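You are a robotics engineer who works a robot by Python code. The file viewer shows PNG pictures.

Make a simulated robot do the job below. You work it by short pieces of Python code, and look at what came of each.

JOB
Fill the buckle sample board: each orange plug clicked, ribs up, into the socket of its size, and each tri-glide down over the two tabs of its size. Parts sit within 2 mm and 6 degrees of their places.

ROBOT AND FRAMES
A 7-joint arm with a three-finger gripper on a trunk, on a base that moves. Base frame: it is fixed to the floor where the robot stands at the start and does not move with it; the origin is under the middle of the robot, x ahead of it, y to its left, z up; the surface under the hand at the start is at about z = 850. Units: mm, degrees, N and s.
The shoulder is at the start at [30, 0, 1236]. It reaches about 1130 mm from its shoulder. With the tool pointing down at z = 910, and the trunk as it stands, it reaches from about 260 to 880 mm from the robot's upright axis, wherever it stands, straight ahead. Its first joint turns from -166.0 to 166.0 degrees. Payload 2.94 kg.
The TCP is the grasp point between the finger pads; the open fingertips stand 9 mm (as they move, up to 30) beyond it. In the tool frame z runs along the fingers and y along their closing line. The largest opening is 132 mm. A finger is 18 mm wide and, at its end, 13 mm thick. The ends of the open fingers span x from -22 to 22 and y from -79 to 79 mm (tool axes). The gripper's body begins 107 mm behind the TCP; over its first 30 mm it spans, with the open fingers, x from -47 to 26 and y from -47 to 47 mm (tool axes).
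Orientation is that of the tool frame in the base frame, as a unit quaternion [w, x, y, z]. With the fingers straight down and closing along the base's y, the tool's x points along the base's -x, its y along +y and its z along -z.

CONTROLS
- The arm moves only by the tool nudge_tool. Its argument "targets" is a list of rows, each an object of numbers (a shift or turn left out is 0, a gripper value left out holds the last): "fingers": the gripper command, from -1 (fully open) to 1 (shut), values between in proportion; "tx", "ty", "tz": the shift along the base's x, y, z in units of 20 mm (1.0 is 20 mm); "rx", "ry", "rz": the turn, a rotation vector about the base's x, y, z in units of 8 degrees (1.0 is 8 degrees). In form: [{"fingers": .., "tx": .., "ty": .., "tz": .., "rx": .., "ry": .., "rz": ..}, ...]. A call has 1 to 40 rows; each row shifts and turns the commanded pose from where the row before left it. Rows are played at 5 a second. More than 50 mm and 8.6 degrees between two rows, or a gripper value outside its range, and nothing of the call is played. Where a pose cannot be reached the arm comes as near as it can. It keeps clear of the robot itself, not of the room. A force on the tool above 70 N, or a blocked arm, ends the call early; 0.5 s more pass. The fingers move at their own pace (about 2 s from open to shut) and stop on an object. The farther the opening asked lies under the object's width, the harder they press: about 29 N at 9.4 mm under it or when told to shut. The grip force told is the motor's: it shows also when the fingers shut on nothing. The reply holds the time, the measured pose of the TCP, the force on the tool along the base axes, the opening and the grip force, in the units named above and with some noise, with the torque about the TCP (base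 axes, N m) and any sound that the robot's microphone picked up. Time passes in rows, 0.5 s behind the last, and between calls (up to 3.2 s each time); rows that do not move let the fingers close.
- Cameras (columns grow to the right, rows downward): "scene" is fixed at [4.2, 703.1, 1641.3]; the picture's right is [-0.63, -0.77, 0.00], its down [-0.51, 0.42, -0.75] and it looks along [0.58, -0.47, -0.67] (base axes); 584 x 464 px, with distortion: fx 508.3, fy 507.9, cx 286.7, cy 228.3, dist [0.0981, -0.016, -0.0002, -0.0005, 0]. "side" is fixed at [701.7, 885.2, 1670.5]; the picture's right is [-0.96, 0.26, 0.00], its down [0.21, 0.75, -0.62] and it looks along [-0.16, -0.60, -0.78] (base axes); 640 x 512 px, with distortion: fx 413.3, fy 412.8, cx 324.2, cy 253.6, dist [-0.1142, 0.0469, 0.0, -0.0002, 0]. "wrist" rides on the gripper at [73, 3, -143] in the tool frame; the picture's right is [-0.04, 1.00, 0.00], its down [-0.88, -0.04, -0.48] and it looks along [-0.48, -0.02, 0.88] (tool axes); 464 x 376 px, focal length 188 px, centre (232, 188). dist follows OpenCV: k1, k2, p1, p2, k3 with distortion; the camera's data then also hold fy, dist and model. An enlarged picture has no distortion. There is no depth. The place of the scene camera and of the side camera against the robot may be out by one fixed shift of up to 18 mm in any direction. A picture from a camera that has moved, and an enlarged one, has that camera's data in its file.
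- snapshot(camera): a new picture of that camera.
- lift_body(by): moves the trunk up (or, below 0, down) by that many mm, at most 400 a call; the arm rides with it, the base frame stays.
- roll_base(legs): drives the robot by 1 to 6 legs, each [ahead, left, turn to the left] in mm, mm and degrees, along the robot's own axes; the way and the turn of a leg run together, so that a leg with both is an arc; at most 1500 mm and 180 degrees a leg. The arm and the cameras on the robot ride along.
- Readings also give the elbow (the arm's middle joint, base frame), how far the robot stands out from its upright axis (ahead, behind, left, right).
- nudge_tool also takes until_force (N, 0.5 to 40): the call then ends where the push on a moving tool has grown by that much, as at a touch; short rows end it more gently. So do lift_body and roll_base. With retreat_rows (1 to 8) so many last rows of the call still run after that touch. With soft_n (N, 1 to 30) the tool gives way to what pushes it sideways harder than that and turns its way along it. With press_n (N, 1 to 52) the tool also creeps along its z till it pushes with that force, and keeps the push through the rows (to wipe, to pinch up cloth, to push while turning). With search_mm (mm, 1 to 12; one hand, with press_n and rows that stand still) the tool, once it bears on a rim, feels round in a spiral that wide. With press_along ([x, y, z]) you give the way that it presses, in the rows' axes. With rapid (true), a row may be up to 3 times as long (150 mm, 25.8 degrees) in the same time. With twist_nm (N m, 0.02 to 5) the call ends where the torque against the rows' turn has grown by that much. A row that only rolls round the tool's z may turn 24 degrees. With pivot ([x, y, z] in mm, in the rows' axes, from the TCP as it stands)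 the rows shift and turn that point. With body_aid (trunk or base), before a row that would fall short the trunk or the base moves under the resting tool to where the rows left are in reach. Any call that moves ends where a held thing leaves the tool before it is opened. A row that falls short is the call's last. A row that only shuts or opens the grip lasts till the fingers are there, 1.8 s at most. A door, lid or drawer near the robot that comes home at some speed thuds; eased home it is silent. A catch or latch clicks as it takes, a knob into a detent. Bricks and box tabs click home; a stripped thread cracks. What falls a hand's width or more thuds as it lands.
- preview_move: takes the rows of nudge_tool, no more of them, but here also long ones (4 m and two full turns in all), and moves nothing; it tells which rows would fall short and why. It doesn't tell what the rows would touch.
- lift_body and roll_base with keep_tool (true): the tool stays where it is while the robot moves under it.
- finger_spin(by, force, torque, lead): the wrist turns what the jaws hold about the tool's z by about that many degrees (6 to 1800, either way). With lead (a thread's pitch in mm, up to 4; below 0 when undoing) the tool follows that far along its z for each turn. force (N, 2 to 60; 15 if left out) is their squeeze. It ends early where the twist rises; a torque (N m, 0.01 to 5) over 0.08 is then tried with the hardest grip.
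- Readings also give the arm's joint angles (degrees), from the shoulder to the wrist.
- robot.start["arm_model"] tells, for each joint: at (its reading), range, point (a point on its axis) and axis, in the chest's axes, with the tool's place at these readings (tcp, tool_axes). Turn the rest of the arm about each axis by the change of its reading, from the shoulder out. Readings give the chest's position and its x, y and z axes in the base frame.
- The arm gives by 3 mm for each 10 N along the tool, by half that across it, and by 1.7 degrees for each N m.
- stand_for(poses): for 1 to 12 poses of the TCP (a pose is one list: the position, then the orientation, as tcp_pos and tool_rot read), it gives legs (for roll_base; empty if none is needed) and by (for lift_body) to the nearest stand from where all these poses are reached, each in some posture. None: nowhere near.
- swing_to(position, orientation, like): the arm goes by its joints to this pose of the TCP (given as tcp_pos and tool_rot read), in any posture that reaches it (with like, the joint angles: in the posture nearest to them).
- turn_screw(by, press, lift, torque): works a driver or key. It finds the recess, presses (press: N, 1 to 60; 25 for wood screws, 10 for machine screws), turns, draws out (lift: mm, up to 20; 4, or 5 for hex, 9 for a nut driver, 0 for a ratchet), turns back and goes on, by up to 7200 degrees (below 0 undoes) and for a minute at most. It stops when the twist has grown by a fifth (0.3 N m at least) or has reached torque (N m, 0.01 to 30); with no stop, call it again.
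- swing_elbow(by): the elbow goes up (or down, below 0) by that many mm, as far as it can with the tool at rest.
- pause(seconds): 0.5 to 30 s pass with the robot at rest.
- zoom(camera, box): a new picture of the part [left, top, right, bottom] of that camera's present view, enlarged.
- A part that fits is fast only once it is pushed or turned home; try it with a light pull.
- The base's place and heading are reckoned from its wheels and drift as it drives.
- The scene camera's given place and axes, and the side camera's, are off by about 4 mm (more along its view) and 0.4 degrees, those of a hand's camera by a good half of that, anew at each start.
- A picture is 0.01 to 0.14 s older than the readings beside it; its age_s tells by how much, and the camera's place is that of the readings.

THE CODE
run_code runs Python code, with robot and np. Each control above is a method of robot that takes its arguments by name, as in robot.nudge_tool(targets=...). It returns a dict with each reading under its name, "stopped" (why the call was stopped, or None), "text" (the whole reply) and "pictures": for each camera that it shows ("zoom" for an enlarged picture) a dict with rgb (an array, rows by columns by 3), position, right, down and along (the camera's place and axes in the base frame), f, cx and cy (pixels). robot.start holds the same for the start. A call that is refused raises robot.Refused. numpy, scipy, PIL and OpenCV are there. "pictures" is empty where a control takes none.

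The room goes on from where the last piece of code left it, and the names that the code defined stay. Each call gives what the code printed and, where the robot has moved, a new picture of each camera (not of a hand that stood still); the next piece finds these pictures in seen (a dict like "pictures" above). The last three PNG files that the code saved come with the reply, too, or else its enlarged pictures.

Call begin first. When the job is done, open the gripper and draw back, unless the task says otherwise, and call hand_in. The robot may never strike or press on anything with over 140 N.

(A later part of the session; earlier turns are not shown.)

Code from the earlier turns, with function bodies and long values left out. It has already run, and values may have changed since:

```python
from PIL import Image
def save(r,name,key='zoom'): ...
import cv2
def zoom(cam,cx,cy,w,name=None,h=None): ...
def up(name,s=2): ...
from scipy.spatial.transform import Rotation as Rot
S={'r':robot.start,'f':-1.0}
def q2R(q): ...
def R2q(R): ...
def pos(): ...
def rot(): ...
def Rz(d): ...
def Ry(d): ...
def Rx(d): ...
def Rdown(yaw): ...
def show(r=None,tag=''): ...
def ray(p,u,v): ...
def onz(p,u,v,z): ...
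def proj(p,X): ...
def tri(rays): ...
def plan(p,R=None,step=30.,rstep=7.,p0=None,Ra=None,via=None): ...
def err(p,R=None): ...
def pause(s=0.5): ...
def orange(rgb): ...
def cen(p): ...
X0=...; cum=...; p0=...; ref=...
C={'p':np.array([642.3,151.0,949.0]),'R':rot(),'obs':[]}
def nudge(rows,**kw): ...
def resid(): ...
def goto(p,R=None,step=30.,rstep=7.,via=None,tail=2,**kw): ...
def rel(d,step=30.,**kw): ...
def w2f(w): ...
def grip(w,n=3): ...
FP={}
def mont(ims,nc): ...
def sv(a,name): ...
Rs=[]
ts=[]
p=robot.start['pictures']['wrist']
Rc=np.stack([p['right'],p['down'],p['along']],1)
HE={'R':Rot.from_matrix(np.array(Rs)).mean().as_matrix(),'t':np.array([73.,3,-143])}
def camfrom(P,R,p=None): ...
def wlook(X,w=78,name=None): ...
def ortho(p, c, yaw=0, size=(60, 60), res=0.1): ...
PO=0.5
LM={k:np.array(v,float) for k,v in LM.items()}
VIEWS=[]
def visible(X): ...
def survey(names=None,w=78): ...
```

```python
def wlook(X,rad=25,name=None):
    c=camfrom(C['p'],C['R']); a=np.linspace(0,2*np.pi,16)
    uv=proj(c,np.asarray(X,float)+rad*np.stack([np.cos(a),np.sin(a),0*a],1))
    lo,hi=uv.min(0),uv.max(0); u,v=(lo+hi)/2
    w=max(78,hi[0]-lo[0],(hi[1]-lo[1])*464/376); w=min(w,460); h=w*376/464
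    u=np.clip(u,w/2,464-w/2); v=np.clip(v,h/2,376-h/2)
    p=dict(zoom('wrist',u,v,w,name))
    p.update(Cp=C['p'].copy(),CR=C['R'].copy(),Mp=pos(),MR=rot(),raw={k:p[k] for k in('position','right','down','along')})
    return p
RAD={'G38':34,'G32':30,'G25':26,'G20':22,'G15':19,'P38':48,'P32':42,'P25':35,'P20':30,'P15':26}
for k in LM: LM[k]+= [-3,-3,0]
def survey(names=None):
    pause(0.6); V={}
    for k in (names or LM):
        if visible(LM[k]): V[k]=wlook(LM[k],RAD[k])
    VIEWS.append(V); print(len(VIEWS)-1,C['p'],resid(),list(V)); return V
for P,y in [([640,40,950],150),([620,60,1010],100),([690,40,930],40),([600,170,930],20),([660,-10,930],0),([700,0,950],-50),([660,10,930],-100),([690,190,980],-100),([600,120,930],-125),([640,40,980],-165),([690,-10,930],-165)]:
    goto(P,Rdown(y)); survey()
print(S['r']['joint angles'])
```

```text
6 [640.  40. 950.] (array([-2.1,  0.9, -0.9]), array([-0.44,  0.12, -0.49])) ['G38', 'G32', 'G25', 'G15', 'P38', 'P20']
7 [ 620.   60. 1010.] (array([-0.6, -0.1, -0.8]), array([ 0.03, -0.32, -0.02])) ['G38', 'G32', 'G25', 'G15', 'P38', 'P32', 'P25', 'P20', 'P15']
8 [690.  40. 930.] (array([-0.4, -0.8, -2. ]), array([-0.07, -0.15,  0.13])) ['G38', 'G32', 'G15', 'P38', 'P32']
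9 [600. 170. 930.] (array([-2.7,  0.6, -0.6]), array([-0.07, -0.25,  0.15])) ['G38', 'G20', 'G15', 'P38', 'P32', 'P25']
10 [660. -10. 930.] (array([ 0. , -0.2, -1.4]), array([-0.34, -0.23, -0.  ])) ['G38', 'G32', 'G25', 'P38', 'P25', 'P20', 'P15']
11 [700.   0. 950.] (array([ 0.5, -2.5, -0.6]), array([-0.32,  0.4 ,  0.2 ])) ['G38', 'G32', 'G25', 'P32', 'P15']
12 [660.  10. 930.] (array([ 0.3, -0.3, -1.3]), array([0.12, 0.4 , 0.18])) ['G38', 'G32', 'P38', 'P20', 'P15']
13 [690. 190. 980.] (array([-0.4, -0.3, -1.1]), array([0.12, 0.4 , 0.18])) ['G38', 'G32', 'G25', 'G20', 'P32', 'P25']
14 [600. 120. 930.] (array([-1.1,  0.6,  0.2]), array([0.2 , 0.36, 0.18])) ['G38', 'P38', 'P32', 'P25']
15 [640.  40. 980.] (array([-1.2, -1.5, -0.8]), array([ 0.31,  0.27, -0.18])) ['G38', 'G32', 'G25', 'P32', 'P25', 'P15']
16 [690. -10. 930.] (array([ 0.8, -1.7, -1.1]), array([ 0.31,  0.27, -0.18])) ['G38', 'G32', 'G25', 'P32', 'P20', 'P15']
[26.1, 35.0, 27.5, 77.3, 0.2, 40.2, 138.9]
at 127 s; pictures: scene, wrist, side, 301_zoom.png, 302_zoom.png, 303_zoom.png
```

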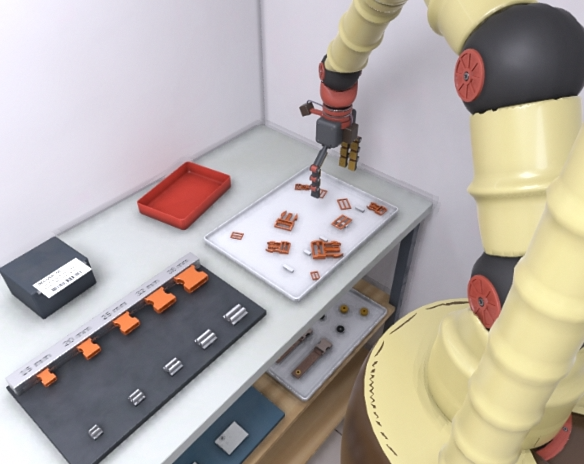

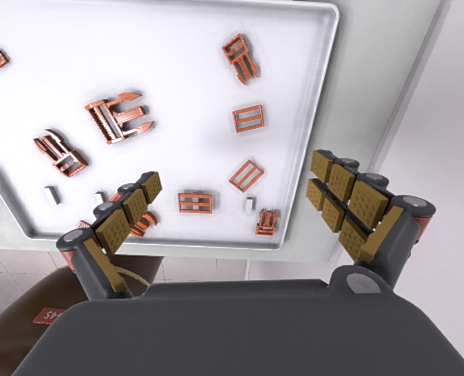

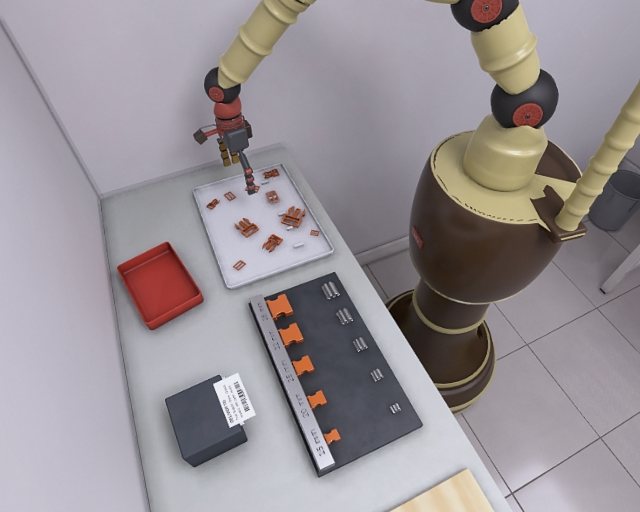

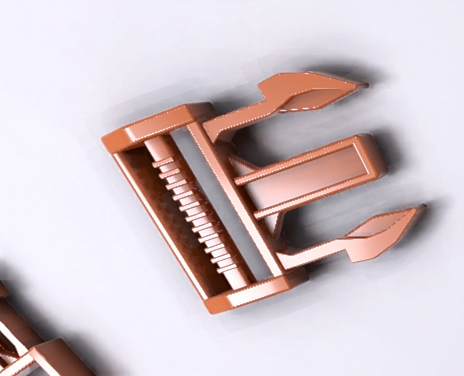

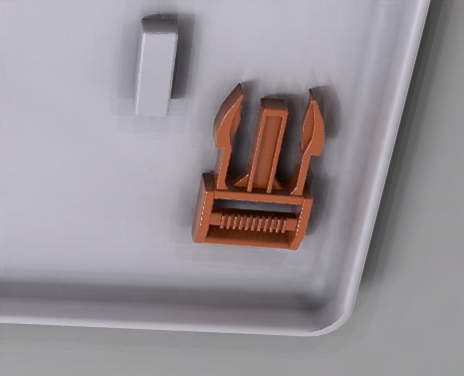

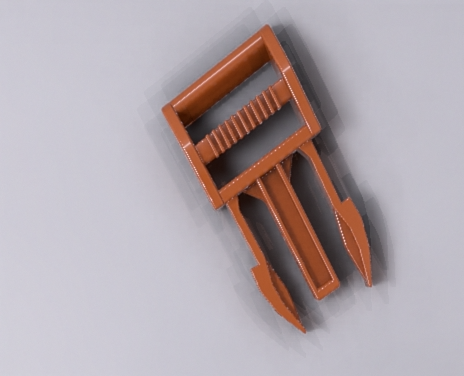

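```python
from scipy.optimize import least_squares
from scipy import ndimage as ndi
def omask(rgb,t=0.16):
    a=cv2.GaussianBlur(rgb.astype(np.float32),(0,0),0.8)
    return ((a[...,0]-a[...,2])/(a[...,0]+a[...,2]+20)>t)&((a[...,0]-a[...,1])/(a[...,0]+a[...,1]+20)>t*0.7)
def blob(p,c,rad,res=0.1):
    im,X=ortho(p,c,0,(2.6*rad,2.6*rad),res)
    m=omask(im); m=ndi.binary_closing(m,iterations=3); lab,n=ndi.label(m)
    if n==0: return None
    H=m.shape[0]; best=None
    for i in range(1,n+1):
        mm=lab==i; a=mm.sum()*res*res
        if a<40: continue
        d=np.linalg.norm(X[mm].mean(0)-c)
        if best is None or d<best[0]: best=(d,mm)
    if best is None: return None
    mm=best[1]
    out=(im[...,2]==255)&(im[...,0]==0)
    cut=(ndi.binary_dilation(mm,iterations=5)&out).any()
    cnt=cv2.convexHull(np.argwhere(mm)[:,::-1].astype(np.int32)); hm=np.zeros(mm.shape,np.uint8); cv2.fillConvexPoly(hm,cnt,1); hm=hm>0
    rect=cv2.minAreaRect(X[mm][:,:2].astype(np.float32))
    return dict(c=X[hm].mean(0),area=hm.sum()*res*res,cut=cut,rect=rect,pts=X[mm],im=im,mask=mm)
OBS=[]
for i,V in enumerate(VIEWS):
    for k in V:
        if k[0]!='G': continue
        p=V[k]; c=camfrom(p['Cp'],p['CR'],p); b=blob(c,LM[k],RAD[k])
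        if b is None or b['cut']: continue
        d=c['position']-b['c']; tilt=np.degrees(np.arccos(d[2]/np.linalg.norm(d)))
        print(i,k,b['c'],round(b['area']),np.round(b['rect'][1],1),round(b['rect'][2],1),'tilt',round(tilt))
        if tilt<52: OBS.append((i,k,proj(c,b['c']),p))
```

```text
0 G38 [614.64  27.45 860.  ] 1387 [30.1 45.9] 9.5 tilt 9
0 G32 [665.65 -30.5  854.  ] 1077 [27.1 39.7] 61.6 tilt 15
0 G25 [734.63 -15.15 854.  ] 773 [23.5 32.8] 25.7 tilt 24
1 G20 [738.67 239.62 854.  ] 549 [27.2 20.1] 36.7 tilt 15
2 G38 [616.25  27.23 860.  ] 1341 [29.5 45.4] 9.5 tilt 19
2 G32 [666.17 -29.08 854.  ] 1061 [26.9 39.4] 61.7 tilt 29
3 G25 [731.67 -18.65 854.  ] 755 [23.2 32.6] 25.6 tilt 21
3 G20 [738.2  238.19 854.  ] 600 [28.8 21. ] 36.4 tilt 46
5 G32 [665.4  -36.37 854.  ] 1118 [28.  39.9] 61.2 tilt 26
5 G15 [531.63 182.21 854.  ] 414 [16.9 24.7] 63.0 tilt 49
6 G38 [616.6   23.19 860.  ] 1385 [30.2 45.7] 9.7 tilt 21
6 G32 [667.68 -34.37 854.  ] 1064 [27.  39.4] 61.9 tilt 12
6 G25 [736.19 -18.95 854.  ] 752 [23.2 32.4] 26.1 tilt 9
6 G15 [531.17 182.32 854.  ] 417 [17.2 24.4] 63.1 tilt 46
7 G38 [613.3   23.67 860.  ] 1356 [29.9 45.4] 9.1 tilt 8
7 G32 [663.2  -34.16 854.  ] 1050 [26.7 39.2] 61.4 tilt 8
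7 G25 [731.27 -19.28 854.  ] 747 [23.2 32.2] 25.5 tilt 19
7 G15 [529.78 182.12 854.  ] 381 [17.2 22.8] 62.9 tilt 36
8 G38 [612.73  27.37 860.  ] 1391 [30.2 46. ] 9.2 tilt 10
8 G32 [663.24 -31.14 854.  ] 1075 [27.  39.7] 61.3 tilt 11
8 G15 [528.17 188.06 854.  ] 434 [18.1 24.2] 62.8 tilt 45
9 G38 [616.02  24.72 860.  ] 1414 [30.2 46.8] 9.0 tilt 35
9 G20 [742.24 239.9  854.  ] 602 [29.6 20.4] 36.2 tilt 47
9 G15 [531.88 185.56 854.  ] 383 [17.2 22.3] 62.8 tilt 10
10 G38 [613.93  28.96 860.  ] 1387 [30.1 46. ] 9.2 tilt 12
10 G32 [664.08 -29.38 854.  ] 1076 [27.  39.9] 61.4 tilt 20
10 G25 [732.75 -14.39 854.  ] 788 [24.2 32.7] 25.4 tilt 34
11 G38 [615.6   29.06 860.  ] 1367 [29.9 45.6] 9.0 tilt 12
11 G32 [665.78 -28.77 854.  ] 1071 [27.  39.6] 61.1 tilt 20
11 G25 [734.53 -14.28 854.  ] 768 [23.3 33. ] 25.3 tilt 24
12 G38 [616.95  25.89 860.  ] 1386 [30.2 45.9] 9.0 tilt 21
12 G32 [667.44 -32.05 854.  ] 1098 [27.6 39.8] 60.9 tilt 27
13 G38 [617.5   24.25 860.  ] 1425 [30.2 47.3] 8.8 tilt 44
13 G32 [667.73 -33.04 854.  ] 1144 [28.8 39.9] 60.7 tilt 48
13 G25 [736.07 -18.96 854.  ] 804 [23.3 34.6] 25.4 tilt 46
13 G20 [743.41 238.33 854.  ] 553 [27.1 20.4] 36.2 tilt 9
14 G38 [618.24  22.11 860.  ] 1424 [30.1 47.3] 8.9 tilt 37
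15 G38 [617.87  23.96 860.  ] 1383 [30.3 45.7] 9.3 tilt 21
15 G32 [668.55 -33.73 854.  ] 1080 [27.3 39.4] 61.4 tilt 20
15 G25 [737.22 -18.62 854.  ] 761 [23.2 32.8] 25.8 tilt 16
16 G38 [614.26  24.29 860.  ] 1425 [31.2 45.8] 9.2 tilt 35
16 G32 [665.19 -33.84 854.  ] 1093 [27.5 39.8] 61.4 tilt 25
16 G25 [734.16 -18.65 854.  ] 762 [23.4 32.6] 25.7 tilt 10
at 127 s; pictures: none, as the robot has not moved
```

```python
def rv(v): return Rot.from_rotvec(v,degrees=True).as_matrix()
vs=sorted(set(o[0] for o in OBS)); gs=['G38','G32','G25','G20','G15']
P0={i:next(iter(VIEWS[i].values())) for i in range(len(VIEWS))}
HE0={'R':HE['R'].copy(),'t':HE['t'].copy()}
# nominal mount by averaging
Rn=Rot.from_matrix(np.array([p['CR'].T@np.stack([p['raw']['right'],p['raw']['down'],p['raw']['along']],1) for p in P0.values()])).mean().as_matrix()
print('nominal vs used',Rot.from_matrix(Rn@HE0['R'].T).as_rotvec(degrees=True))
print('tcp-cmd',np.mean([p['Mp']-p['Cp'] for p in P0.values()],0),np.std([p['Mp']-p['Cp'] for p in P0.values()],0))
print('cam-cmd',np.mean([p['raw']['position']-p['Cp']-p['CR']@HE0['t'] for p in P0.values()],0),np.std([p['raw']['position']-p['Cp']-p['CR']@HE0['t'] for p in P0.values()],0))
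print('rot tcp-cmd',np.mean([Rot.from_matrix(p['MR']@p['CR'].T).as_rotvec(degrees=True) for p in P0.values()],0))
off=np.mean([p['Mp']-p['Cp'] for p in P0.values()],0)
def unpack(x):
    return x[:3],x[3:6],x[6:9],x[9],{g:x[10+3*j:13+3*j] for j,g in enumerate(gs)},{v:x[25+6*j:31+6*j] for j,v in enumerate(vs)}
def res(x):
    dt,dr,gr,fs,L,D=unpack(x); r=[dt/3,dr/0.4,gr/0.3,[fs/0.003]]
    for v in vs: r+= [D[v][:3]/0.45,D[v][3:]/0.07]
    for i,k,uv,p in OBS:
        R=rv(D[i][3:])@rv(gr)@p['CR']; P=p['Cp']+off+D[i][:3]
        Rc=R@rv(dr)@Rn; c=dict(p); c.update(position=P+R@(HE0['t']+dt),right=Rc[:,0],down=Rc[:,1],along=Rc[:,2],f=p['f']*(1+fs))
        z=(L[k]-c['position'])@c['along']
        r.append((proj(c,L[k])-uv)*z/p['f']/0.12)
    return np.concatenate(r)
x0=np.r_[np.zeros(10),np.concatenate([LM[g] for g in gs]),np.zeros(6*len(vs))]
sol=least_squares(res,x0); dt,dr,gr,fs,L,D=unpack(sol.x)
cov=np.linalg.inv(sol.jac.T@sol.jac); sd=np.sqrt(np.diag(cov))
print('dt',dt,sd[:3],'dr',dr,sd[3:6],'gr',gr,sd[6:9],fs,'cost',sol.cost,len(sol.fun)-len(x0))
print(L,sd[10:13])
for v in vs: print(v,D[v])
print(np.abs(sol.fun[-2*len(OBS):]).mean()*0.12)
```

```text
nominal vs used [ 0.22 -0.07  0.04]
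tcp-cmd [-0.61 -0.32 -0.83] [1.02 0.92 0.97]
cam-cmd [-0.91 -0.8  -0.11] [1.38 1.1  1.1 ]
rot tcp-cmd [-0.    0.1  -0.06]
dt [-2.82 -0.75  0.26] [0.45 0.43 3.  ] dr [0.11 0.11 0.09] [0.07 0.08 0.25] gr [-0.08  0.16 -0.04] [0.13 0.15 0.24] -0.0054735527894374265 cost 81.7502474119539 71
{'G38': array([615.58,  25.55, 865.04]), 'G32': array([664.84, -31.55, 858.05]), 'G25': array([732.34, -16.94, 858.14]), 'G20': array([739.81, 236.17, 856.73]), 'G15': array([533.25, 182.65, 858.34])} [0.27 0.25 3.05]
0 [-1.41  0.1  -0.62  0.01  0.03 -0.12]
1 [ 0.4  -0.38  0.03 -0.01 -0.01 -0.  ]
2 [-1.15 -0.19  0.57 -0.07  0.06 -0.1 ]
3 [ 0.1   0.55  0.16  0.04 -0.01 -0.02]
5 [-0.58  0.4  -0.26  0.06  0.04  0.12]
6 [-1.12  0.2  -0.08 -0.12 -0.04 -0.36]
7 [ 0.9   0.45  0.92  0.07 -0.03  0.04]
8 [ 0.13 -0.44 -0.08  0.04  0.02  0.06]
9 [-0.44 -0.29 -0.57 -0.02  0.03  0.14]
10 [ 0.78 -0.05  0.31 -0.   -0.05  0.05]
11 [ 0.43 -0.53  0.24 -0.01  0.    0.12]
12 [ 0.5   0.4  -0.03  0.02 -0.01  0.02]
13 [ 0.51 -0.32  0.04 -0.    0.01  0.12]
14 [ 0.51  0.23 -0.24  0.02 -0.01  0.02]
15 [-0.55 -0.4  -0.01 -0.03  0.02 -0.08]
16 [ 1.    0.27 -0.38  0.01 -0.04 -0.03]
0.060686682213424485
at 127 s; pictures: none, as the robot has not moved
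```

```python
HE['R']=rv(dr)@Rn; HE['t']=HE0['t']+dt; HE['fs']=fs
C['p']=C['p']+off; C['R']=rv(gr*0.7)@C['R']; C['obs']=[]
def camfrom(P,R,p=None):
    Rc=R@HE['R']; d=dict(p) if p is not None else dict(f=187.7,cx=232.,cy=188.)
    if 'f0' not in d: d['f0']=d['f']
    d.update(position=P+R@HE['t'],right=Rc[:,0],down=Rc[:,1],along=Rc[:,2],f=d['f0']*(1+HE['fs'])); return d
def toolcam(p): return camfrom(np.zeros(3),np.eye(3),p)
def ony(p,u,v,y):
    o,d=ray(p,u,v); return o+d*(y-o[1])/d[1]
for w,s,pts in [(132,'L',[(233,170),(258,274)]),(132,'R',[(270,71),(254,169),(246,208),(233,291)]),
                (60,'L',[(263,111),(272,208)]),(60,'R',[(229,47),(225,135),(221,172),(219,245)]),
                (45,'L',[(263,108),(269,205)]),(45,'R',[(226,48),(225,135),(223,172),(222,245)])]:
    p=toolcam(FP[w][s]); y=FP[w]['w']/2*(1 if s=='R' else -1)
    print(w,s,[ony(p,u,v,y) for u,v in pts])
    z=9 if w==132 else 29.7
    print('    onz',[onz(p,u,v,z) for u,v in pts])
print(FP[132]['L']['f'],FP[132]['R']['f'],FP[132]['L']['cx'],FP[132]['L']['cy'])
```

```text
132 L [array([  8.21, -65.9 ,   6.62]), array([ -9.17, -65.9 ,   6.15])]
    onz [array([  7.22, -66.99,   9.  ]), array([-10.69, -67.21,   9.  ])]
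132 R [array([21.67, 65.9 ,  5.82]), array([ 3.77, 65.9 ,  5.66]), array([-4.24, 65.9 ,  6.29]), array([-21.74,  65.9 ,   5.93])]
    onz [array([20.63, 67.26,  9.  ]), array([ 2.28, 67.33,  9.  ]), array([-5.59, 67.06,  9.  ]), array([-23.64,  67.22,   9.  ])]
60 L [array([  8.55, -30.1 ,  26.37]), array([ -7.53, -30.1 ,  23.35])]
    onz [array([  7.34, -30.74,  29.7 ]), array([-10.5 , -31.34,  29.7 ])]
60 R [array([22.36, 30.1 , 23.64]), array([ 4.72, 30.1 , 23.96]), array([-4.47, 30.1 , 26.93]), array([-20.72,  30.1 ,  25.67])]
    onz [array([20.62, 31.11, 29.7 ]), array([ 2.47, 31.06, 29.7 ]), array([-5.69, 30.55, 29.7 ]), array([-22.9 ,  30.77,  29.7 ])]
45 L [array([  8.19, -22.6 ,  27.87]), array([ -7.09, -22.6 ,  22.91])]
    onz [array([  7.52, -22.87,  29.7 ]), array([-10.25, -23.62,  29.7 ])]
45 R [array([21.92, 22.6 , 25.69]), array([ 4.86, 22.6 , 24.45]), array([-3.97, 22.6 , 26.52]), array([-20.43,  22.6 ,  25.72])]
    onz [array([20.77, 23.09, 29.7 ]), array([ 2.81, 23.24, 29.7 ]), array([-5.37, 22.98, 29.7 ]), array([-22.57,  23.08,  29.7 ])]
1102.5 904.6 666.8 264.4
at 127 s; pictures: none, as the robot has not moved
```

```python
HE['t']=HE['t']+[0,0,2.6]
for g in gs: LM[g]=L[g]-[0,0,2.6]
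def vcam(i,k):
    p=VIEWS[i][k]; d=D.get(i,np.zeros(6))
    return camfrom(p['Cp']+off+d[:3],rv(d[3:])@rv(gr)@p['CR'],p)
def tiltof(c,X):
    d=c['position']-X; return np.degrees(np.arccos(d[2]/np.linalg.norm(d)))
for k in ['P38','P32','P25','P20','P15']:
    for i,V in enumerate(VIEWS):
        if k in V:
            c=vcam(i,k); X=LM[k].copy(); X[2]=858; b=blob(c,X,RAD[k])
            if b is None or b['cut']: continue
            print(k,i,round(tiltof(c,X)),b['c'],np.round(b['rect'][0],1),np.round(b['rect'][1],1),round(b['rect'][2],1))
```

```text
P38 5 41 [571.16 114.62 858.  ] [569.9 113.8] [69.1 59.4] 53.9
P38 6 36 [571.84 114.36 858.  ] [570.7 113.6] [68.9 57.9] 54.7
P38 7 26 [573.04 114.9  858.  ] [571.8 114.6] [69.8 54. ] 53.7
P38 8 33 [572.58 115.55 858.  ] [572.2 115.6] [72.7 55.8] 54.5
P38 9 14 [573.59 113.02 858.  ] [573.1 111.9] [68.6 52.2] 53.6
P38 10 31 [573.34 115.35 858.  ] [572.  115.2] [72.9 53.9] 54.6
P38 12 27 [572.14 114.2  858.  ] [571.1 113.2] [68.4 54.9] 53.7
P38 14 23 [572.41 113.29 858.  ] [571.7 112.5] [69.7 51.2] 53.6
P32 2 14 [704.69 117.25 858.  ] [705.4 116.4] [43.1 61.3] 29.3
P32 3 26 [705.45 117.15 858.  ] [706.5 116.6] [43.8 61. ] 29.2
P32 7 27 [705.1 117.5 858. ] [706.  116.7] [45.6 61.4] 29.0
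P32 8 34 [705.05 117.69 858.  ] [706.1 116.9] [47.4 61.9] 29.0
P32 9 39 [704.78 117.57 858.  ] [705.8 116.5] [48. 63.] 29.1
P32 11 20 [705.73 117.78 858.  ] [706.5 116.9] [43.8 61. ] 29.0
P32 13 27 [704.15 116.86 858.  ] [704.6 115.8] [43.9 62.9] 29.1
P32 14 20 [704.94 116.51 858.  ] [705.6 115.7] [42.8 62.3] 29.0
P32 15 15 [704.54 117.73 858.  ] [705.2 116.9] [42.8 61.1] 29.2
P32 16 32 [704.37 120.91 858.  ] [705.  116.2] [42.9 63.1] 29.2
P25 2 14 [646.82 188.94 858.  ] [647.5 189.6] [52.6 33.3] 41.7
P25 4 17 [646.52 188.39 858.  ] [647.2 189.2] [52.6 34.7] 41.6
P25 7 34 [647.13 189.26 858.  ] [647.9 189.9] [53.5 36.4] 40.5
P25 9 29 [647.55 188.66 858.  ] [648.4 189.1] [54. 34.] 41.4
P25 10 44 [646.74 189.3  858.  ] [647.5 190.2] [55.5 37. ] 41.5
P25 13 19 [647.87 189.31 858.  ] [648.6 189.9] [52.4 33.3] 41.5
P25 14 4 [647.83 188.61 858.  ] [648.5 189.2] [52.3 33.3] 41.5
P25 15 30 [647.11 189.27 858.  ] [647.8 190.2] [52.6 37. ] 41.6
P20 2 35 [601.13 -77.32 858.  ] [602.  -77.6] [45.7 31.2] 7.3
P20 6 29 [601.88 -77.64 858.  ] [602.8 -77.7] [46.7 28. ] 7.7
P20 7 14 [600.69 -78.26 858.  ] [601.5 -78.3] [45.9 27.1] 6.9
P20 10 18 [600.62 -78.34 858.  ] [601.6 -78.3] [46.  28.7] 7.4
P20 12 40 [600.79 -77.36 858.  ] [601.8 -77.7] [46.8 31.3] 7.0
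P20 16 41 [601.86 -78.14 858.  ] [602.9 -78.3] [48.3 28.3] 7.3
P15 0 32 [780.31   3.37 858.  ] [780.    2.7] [39.  22.5] 44.3
P15 7 27 [780.26   2.76 858.  ] [779.9   2.2] [39.1 21.4] 44.3
P15 10 42 [779.51   2.86 858.  ] [779.1   2. ] [40. 23.] 44.5
P15 11 30 [780.63   3.13 858.  ] [780.3   2.4] [38.6 22.8] 44.3
P15 12 31 [780.75   3.54 858.  ] [780.2   2.6] [38.1 23.2] 44.5
P15 16 6 [781.14   3.18 858.  ] [780.8   2.7] [38.3 19.9] 45.0
at 127 s; pictures: none, as the robot has not moved
```

```python
def grid(im,res,step=5,scale=1,col=(0,120,255),lab=True):
    im=cv2.resize(im,None,fx=scale,fy=scale,interpolation=cv2.INTER_CUBIC) if scale!=1 else im.copy()
    H,W=im.shape[:2]; r=res/scale; ov=im.copy()
    nx=int(H*r/2//step); ny=int(W*r/2//step)
    for i in range(-nx,nx+1):
        v=int(round((H-1)/2-i*step/r)); cv2.line(ov,(0,v),(W,v),(0,200,0) if i==0 else col,1)
    for j in range(-ny,ny+1):
        u=int(round((W-1)/2-j*step/r)); cv2.line(ov,(u,0),(u,H),(0,200,0) if j==0 else col,1)
    im=cv2.addWeighted(im,0.6,ov,0.4,0)
    if lab:
        for i in range(-nx,nx+1): cv2.putText(im,str(i*step),(2,int((H-1)/2-i*step/r)-2),cv2.FONT_HERSHEY_SIMPLEX,0.4,(0,0,255),1)
        for j in range(-ny,ny+1): cv2.putText(im,str(j*step),(int((W-1)/2-j*step/r)+2,12),cv2.FONT_HERSHEY_SIMPLEX,0.4,(0,0,255),1)
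    return im
PL={'P38':([572.3,113.2],-126.2,9),'P32':([705.4,116.5],-60.9,2),'P25':([648.2,189.5],41.5,14),'P20':([601.5,-78.2],7.1,7),'P15':([780.5,2.6],-135.4,16)}
ims=[]
for k,(c,y,i) in PL.items():
    im,_=ortho(vcam(i,k),c+[858],y,(60,80),0.1); ims.append(grid(im,0.1))
sv(mont(ims[:2],2),'a.png'); sv(mont(ims[2:],3),'b.png')
ims=[]
for k,i in [('P38',5),('P32',9),('P25',10),('P20',2),('P15',10),('P15',0)]:
    ims.append(VIEWS[i][k]['rgb'])
sv(cv2.resize(mont(ims,3),None,fx=1.3,fy=1.3,interpolation=cv2.INTER_CUBIC),'c.png')
```

```text
at 127 s; pictures: a.png, b.png, c.png
```

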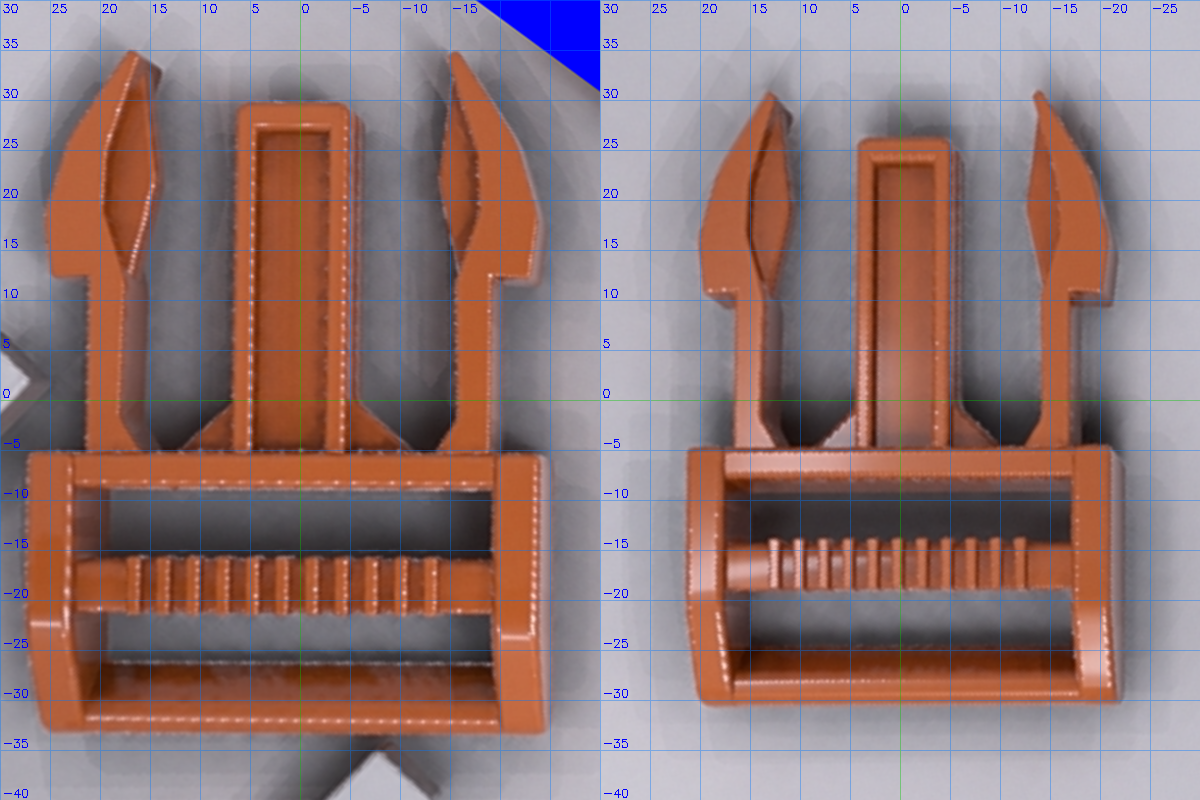

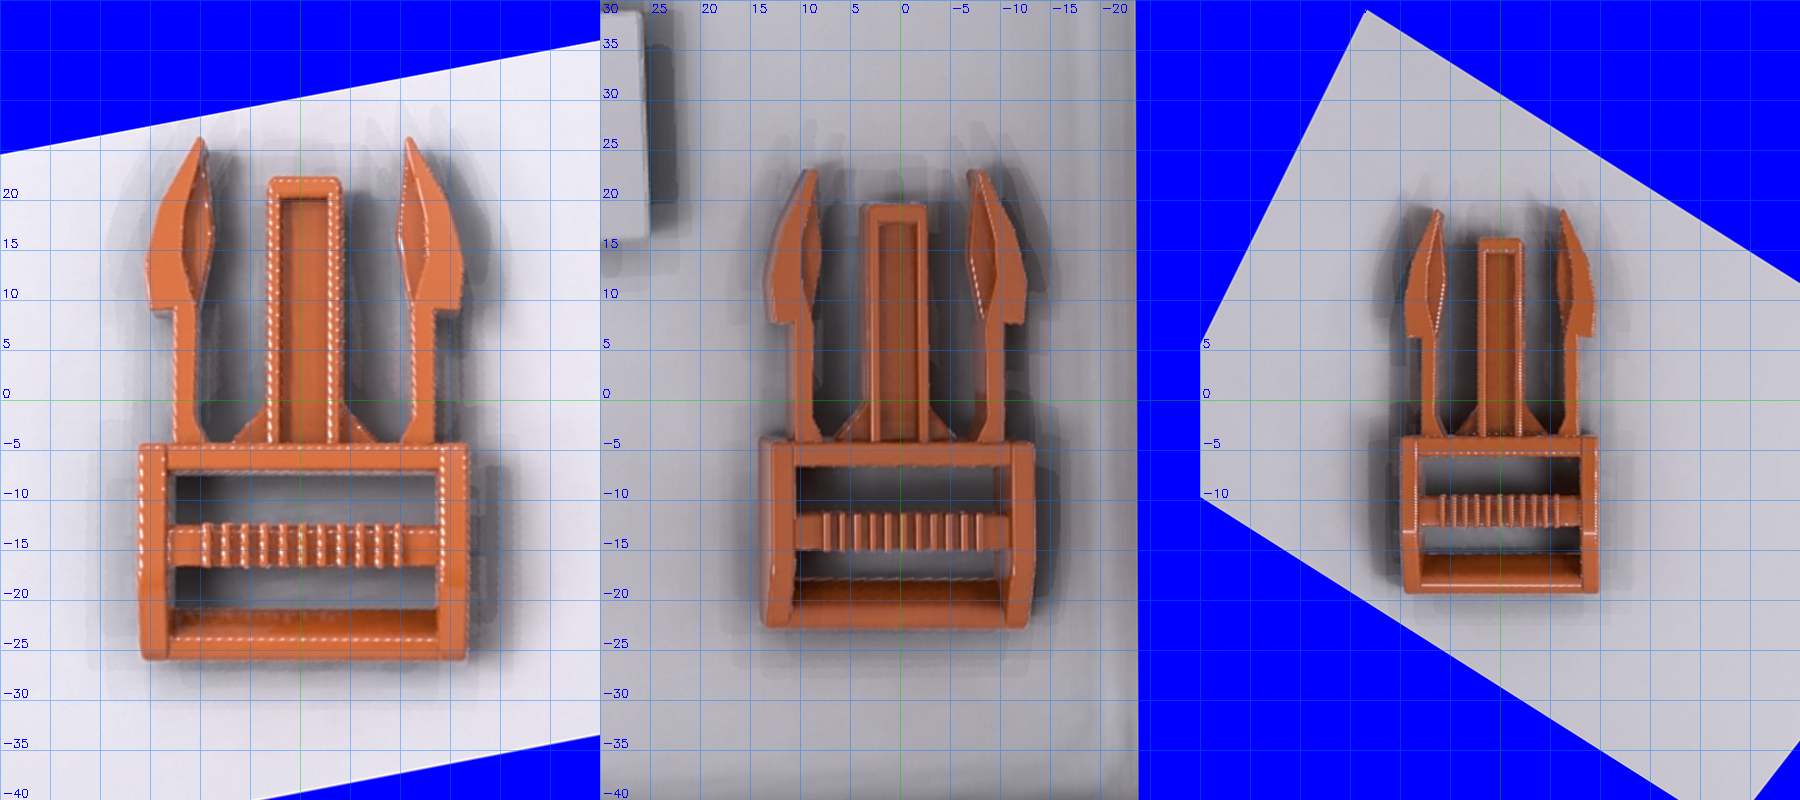

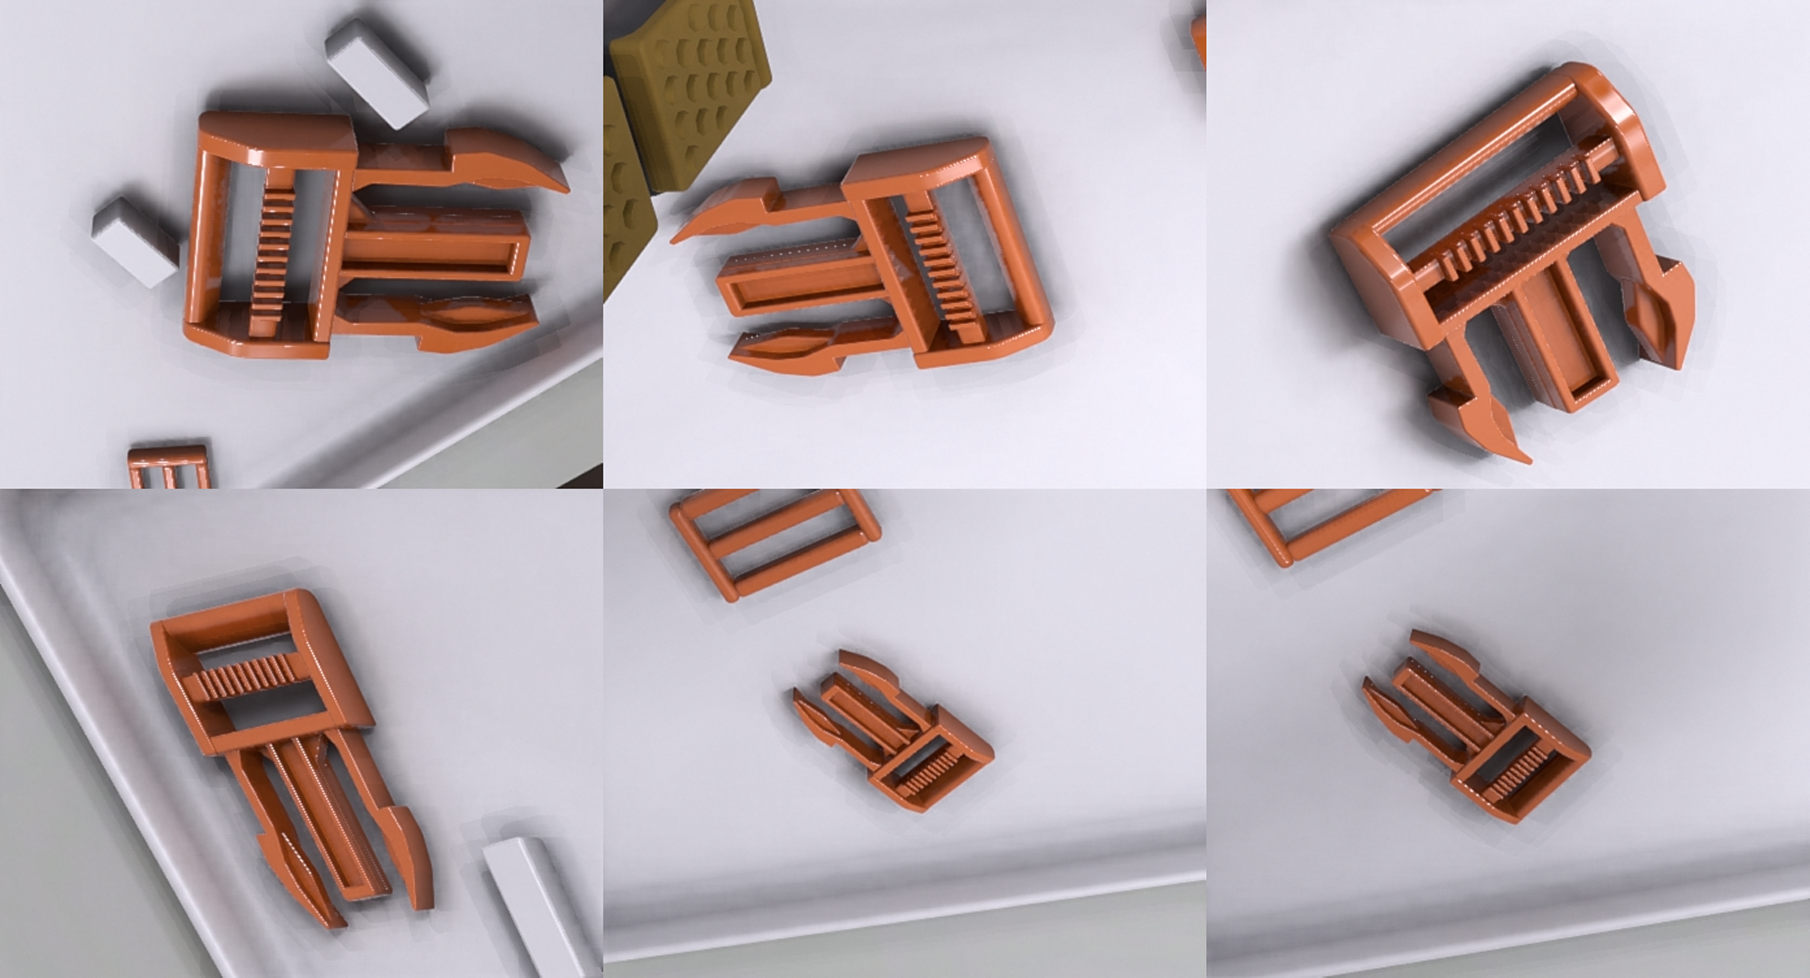

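```python
goto([660,200,1000],Rdown(-80)); goto([640,400,960],Rdown(9))
SZ=[38,32,25,20,15]
for j,s in enumerate(SZ):
    LM['S%d'%s]=np.array([664.5,386.6,870])+(np.array([631.4,691.4,870])-[664.5,386.6,870])*j/4
    LM['T%d'%s]=np.array([547.8,378.4,870])+(np.array([501.2,675.5,870])-[547.8,378.4,870])*j/4
    RAD['S%d'%s]=RAD['P%d'%s]*0.9; RAD['T%d'%s]=RAD['G%d'%s]
goto([650,500,1000],Rdown(9)); pause(0.6)
p=wlook([600,530,870],210,'a.png'); c=camfrom(C['p'],C['R'],p)
im,_=ortho(c,[600,530,870],9,(440,280),0.3); sv(grid(im,0.3,20),'a.png'); print(resid())
```

```text
(array([ 2.5,  1.2, -1.6]), array([-0.57, -0.04,  0.06]))
at 136 s; pictures: scene, wrist, side, a.png
```

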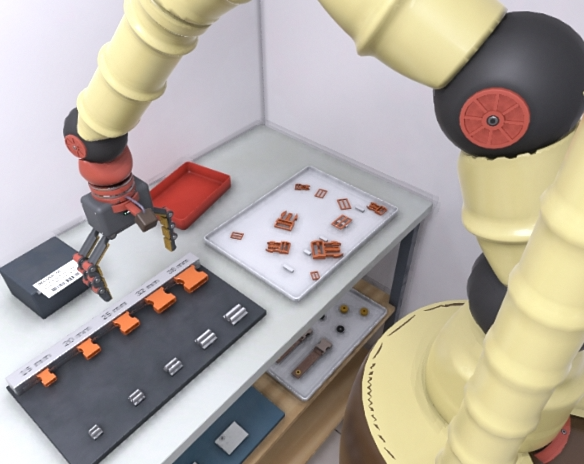

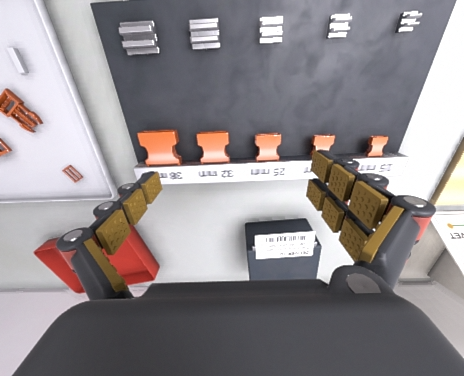

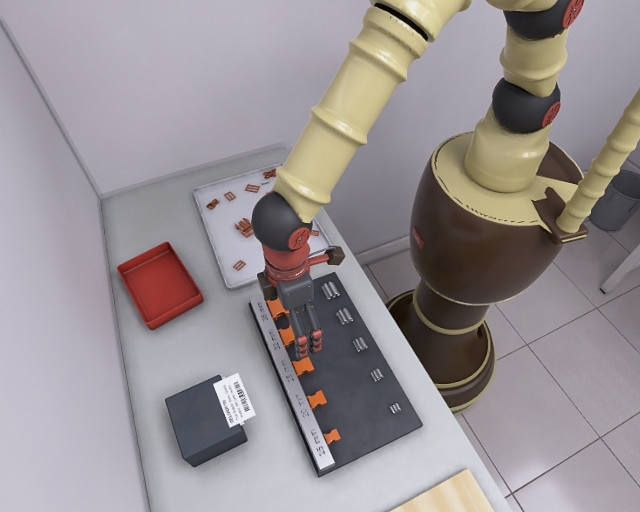

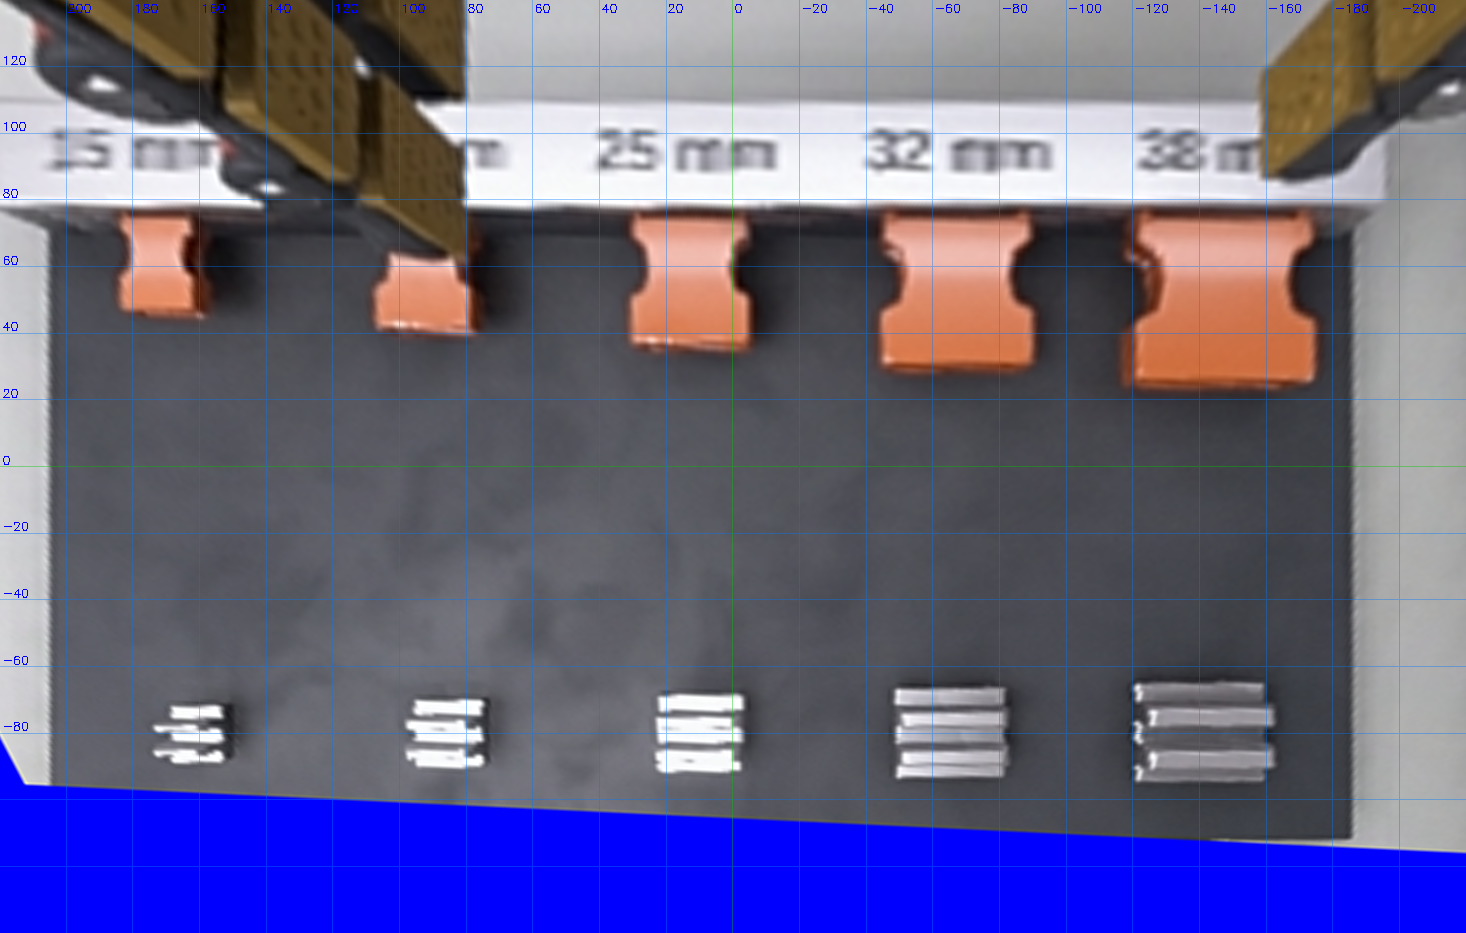

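```python
BY=9.0
def B(a,b,z): return np.array([600,530,0.])+Rz(BY)@np.array([a,b,0.])+[0,0,z]
def toB(X): return (np.asarray(X,float)-[600,530,0])@Rz(BY)
SB={38:-140,32:-65,25:10,20:85,15:160}; SA={38:24,32:29,25:35,20:40,15:45}
BV={}
def shot(X,rad):
    p=wlook(X,rad); return camfrom(C['p'],C['R'],p)
for s in SZ:
    goto(B(SA[s]+70,SB[s],935),Rdown(BY)); pause(0.6); BV['S',s,0]=shot(B(SA[s]+20,SB[s],880),RAD['S%d'%s]); e1=resid()
    goto(B(-10,SB[s],925),Rdown(BY)); pause(0.6); BV['S',s,1]=shot(B(SA[s]+15,SB[s],880),RAD['S%d'%s]); BV['T',s,0]=shot(B(-80,SB[s],872),RAD['T%d'%s]); e2=resid()
    goto(B(-100,SB[s],915),Rdown(BY)); pause(0.6); BV['S',s,2]=shot(B(SA[s]+10,SB[s],880),20); BV['T',s,1]=shot(B(-80,SB[s],872),RAD['T%d'%s]); e3=resid()
    print(s,e1,e2,e3)
sv(mont([BV['S',s,i]['rgb'] for s in [38,25,15] for i in range(3)],3),'a.png')
sv(mont([BV['T',s,i]['rgb'] for i in range(2) for s in [38,25,15]],3),'b.png')
```

```text
38 (array([ 0.16,  0.17, -0.1 ]), array([-0.57, -0.04,  0.06])) (array([ 0.88,  1.24, -3.2 ]), array([-0.57, -0.04,  0.06])) (array([ 1.27, -1.18, -2.3 ]), array([-0.57, -0.04,  0.06]))
32 (array([ 0.05, -0.59, -1.8 ]), array([-0.57, -0.04,  0.06])) (array([-0.09,  0.66, -0.5 ]), array([-0.57, -0.04,  0.06])) (array([ 0.  ,  1.14, -2.6 ]), array([-0.57, -0.04,  0.06]))
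25 (array([-0.74,  1.5 , -1.4 ]), array([-0.57, -0.04,  0.06])) (array([-0.36,  2.29, -0.6 ]), array([-0.57, -0.04,  0.06])) (array([-0.17,  1.87, -1.  ]), array([-0.57, -0.04,  0.06]))
20 (array([-0.35,  1.74, -2.5 ]), array([-0.57, -0.04,  0.06])) (array([ 1.77,  1.21, -2.3 ]), array([-0.57, -0.04,  0.06])) (array([ 0.77,  2.79, -1.9 ]), array([-0.57, -0.04,  0.06]))
15 (array([ 0.75,  2.48, -2.7 ]), array([-0.57, -0.04,  0.06])) (array([ 0.51,  0.63, -1.  ]), array([-0.57, -0.04,  0.06])) (array([ 2.7 ,  1.11, -1.8 ]), array([-0.57, -0.04,  0.06]))
at 172 s; pictures: scene, wrist, side, a.png, b.png
```

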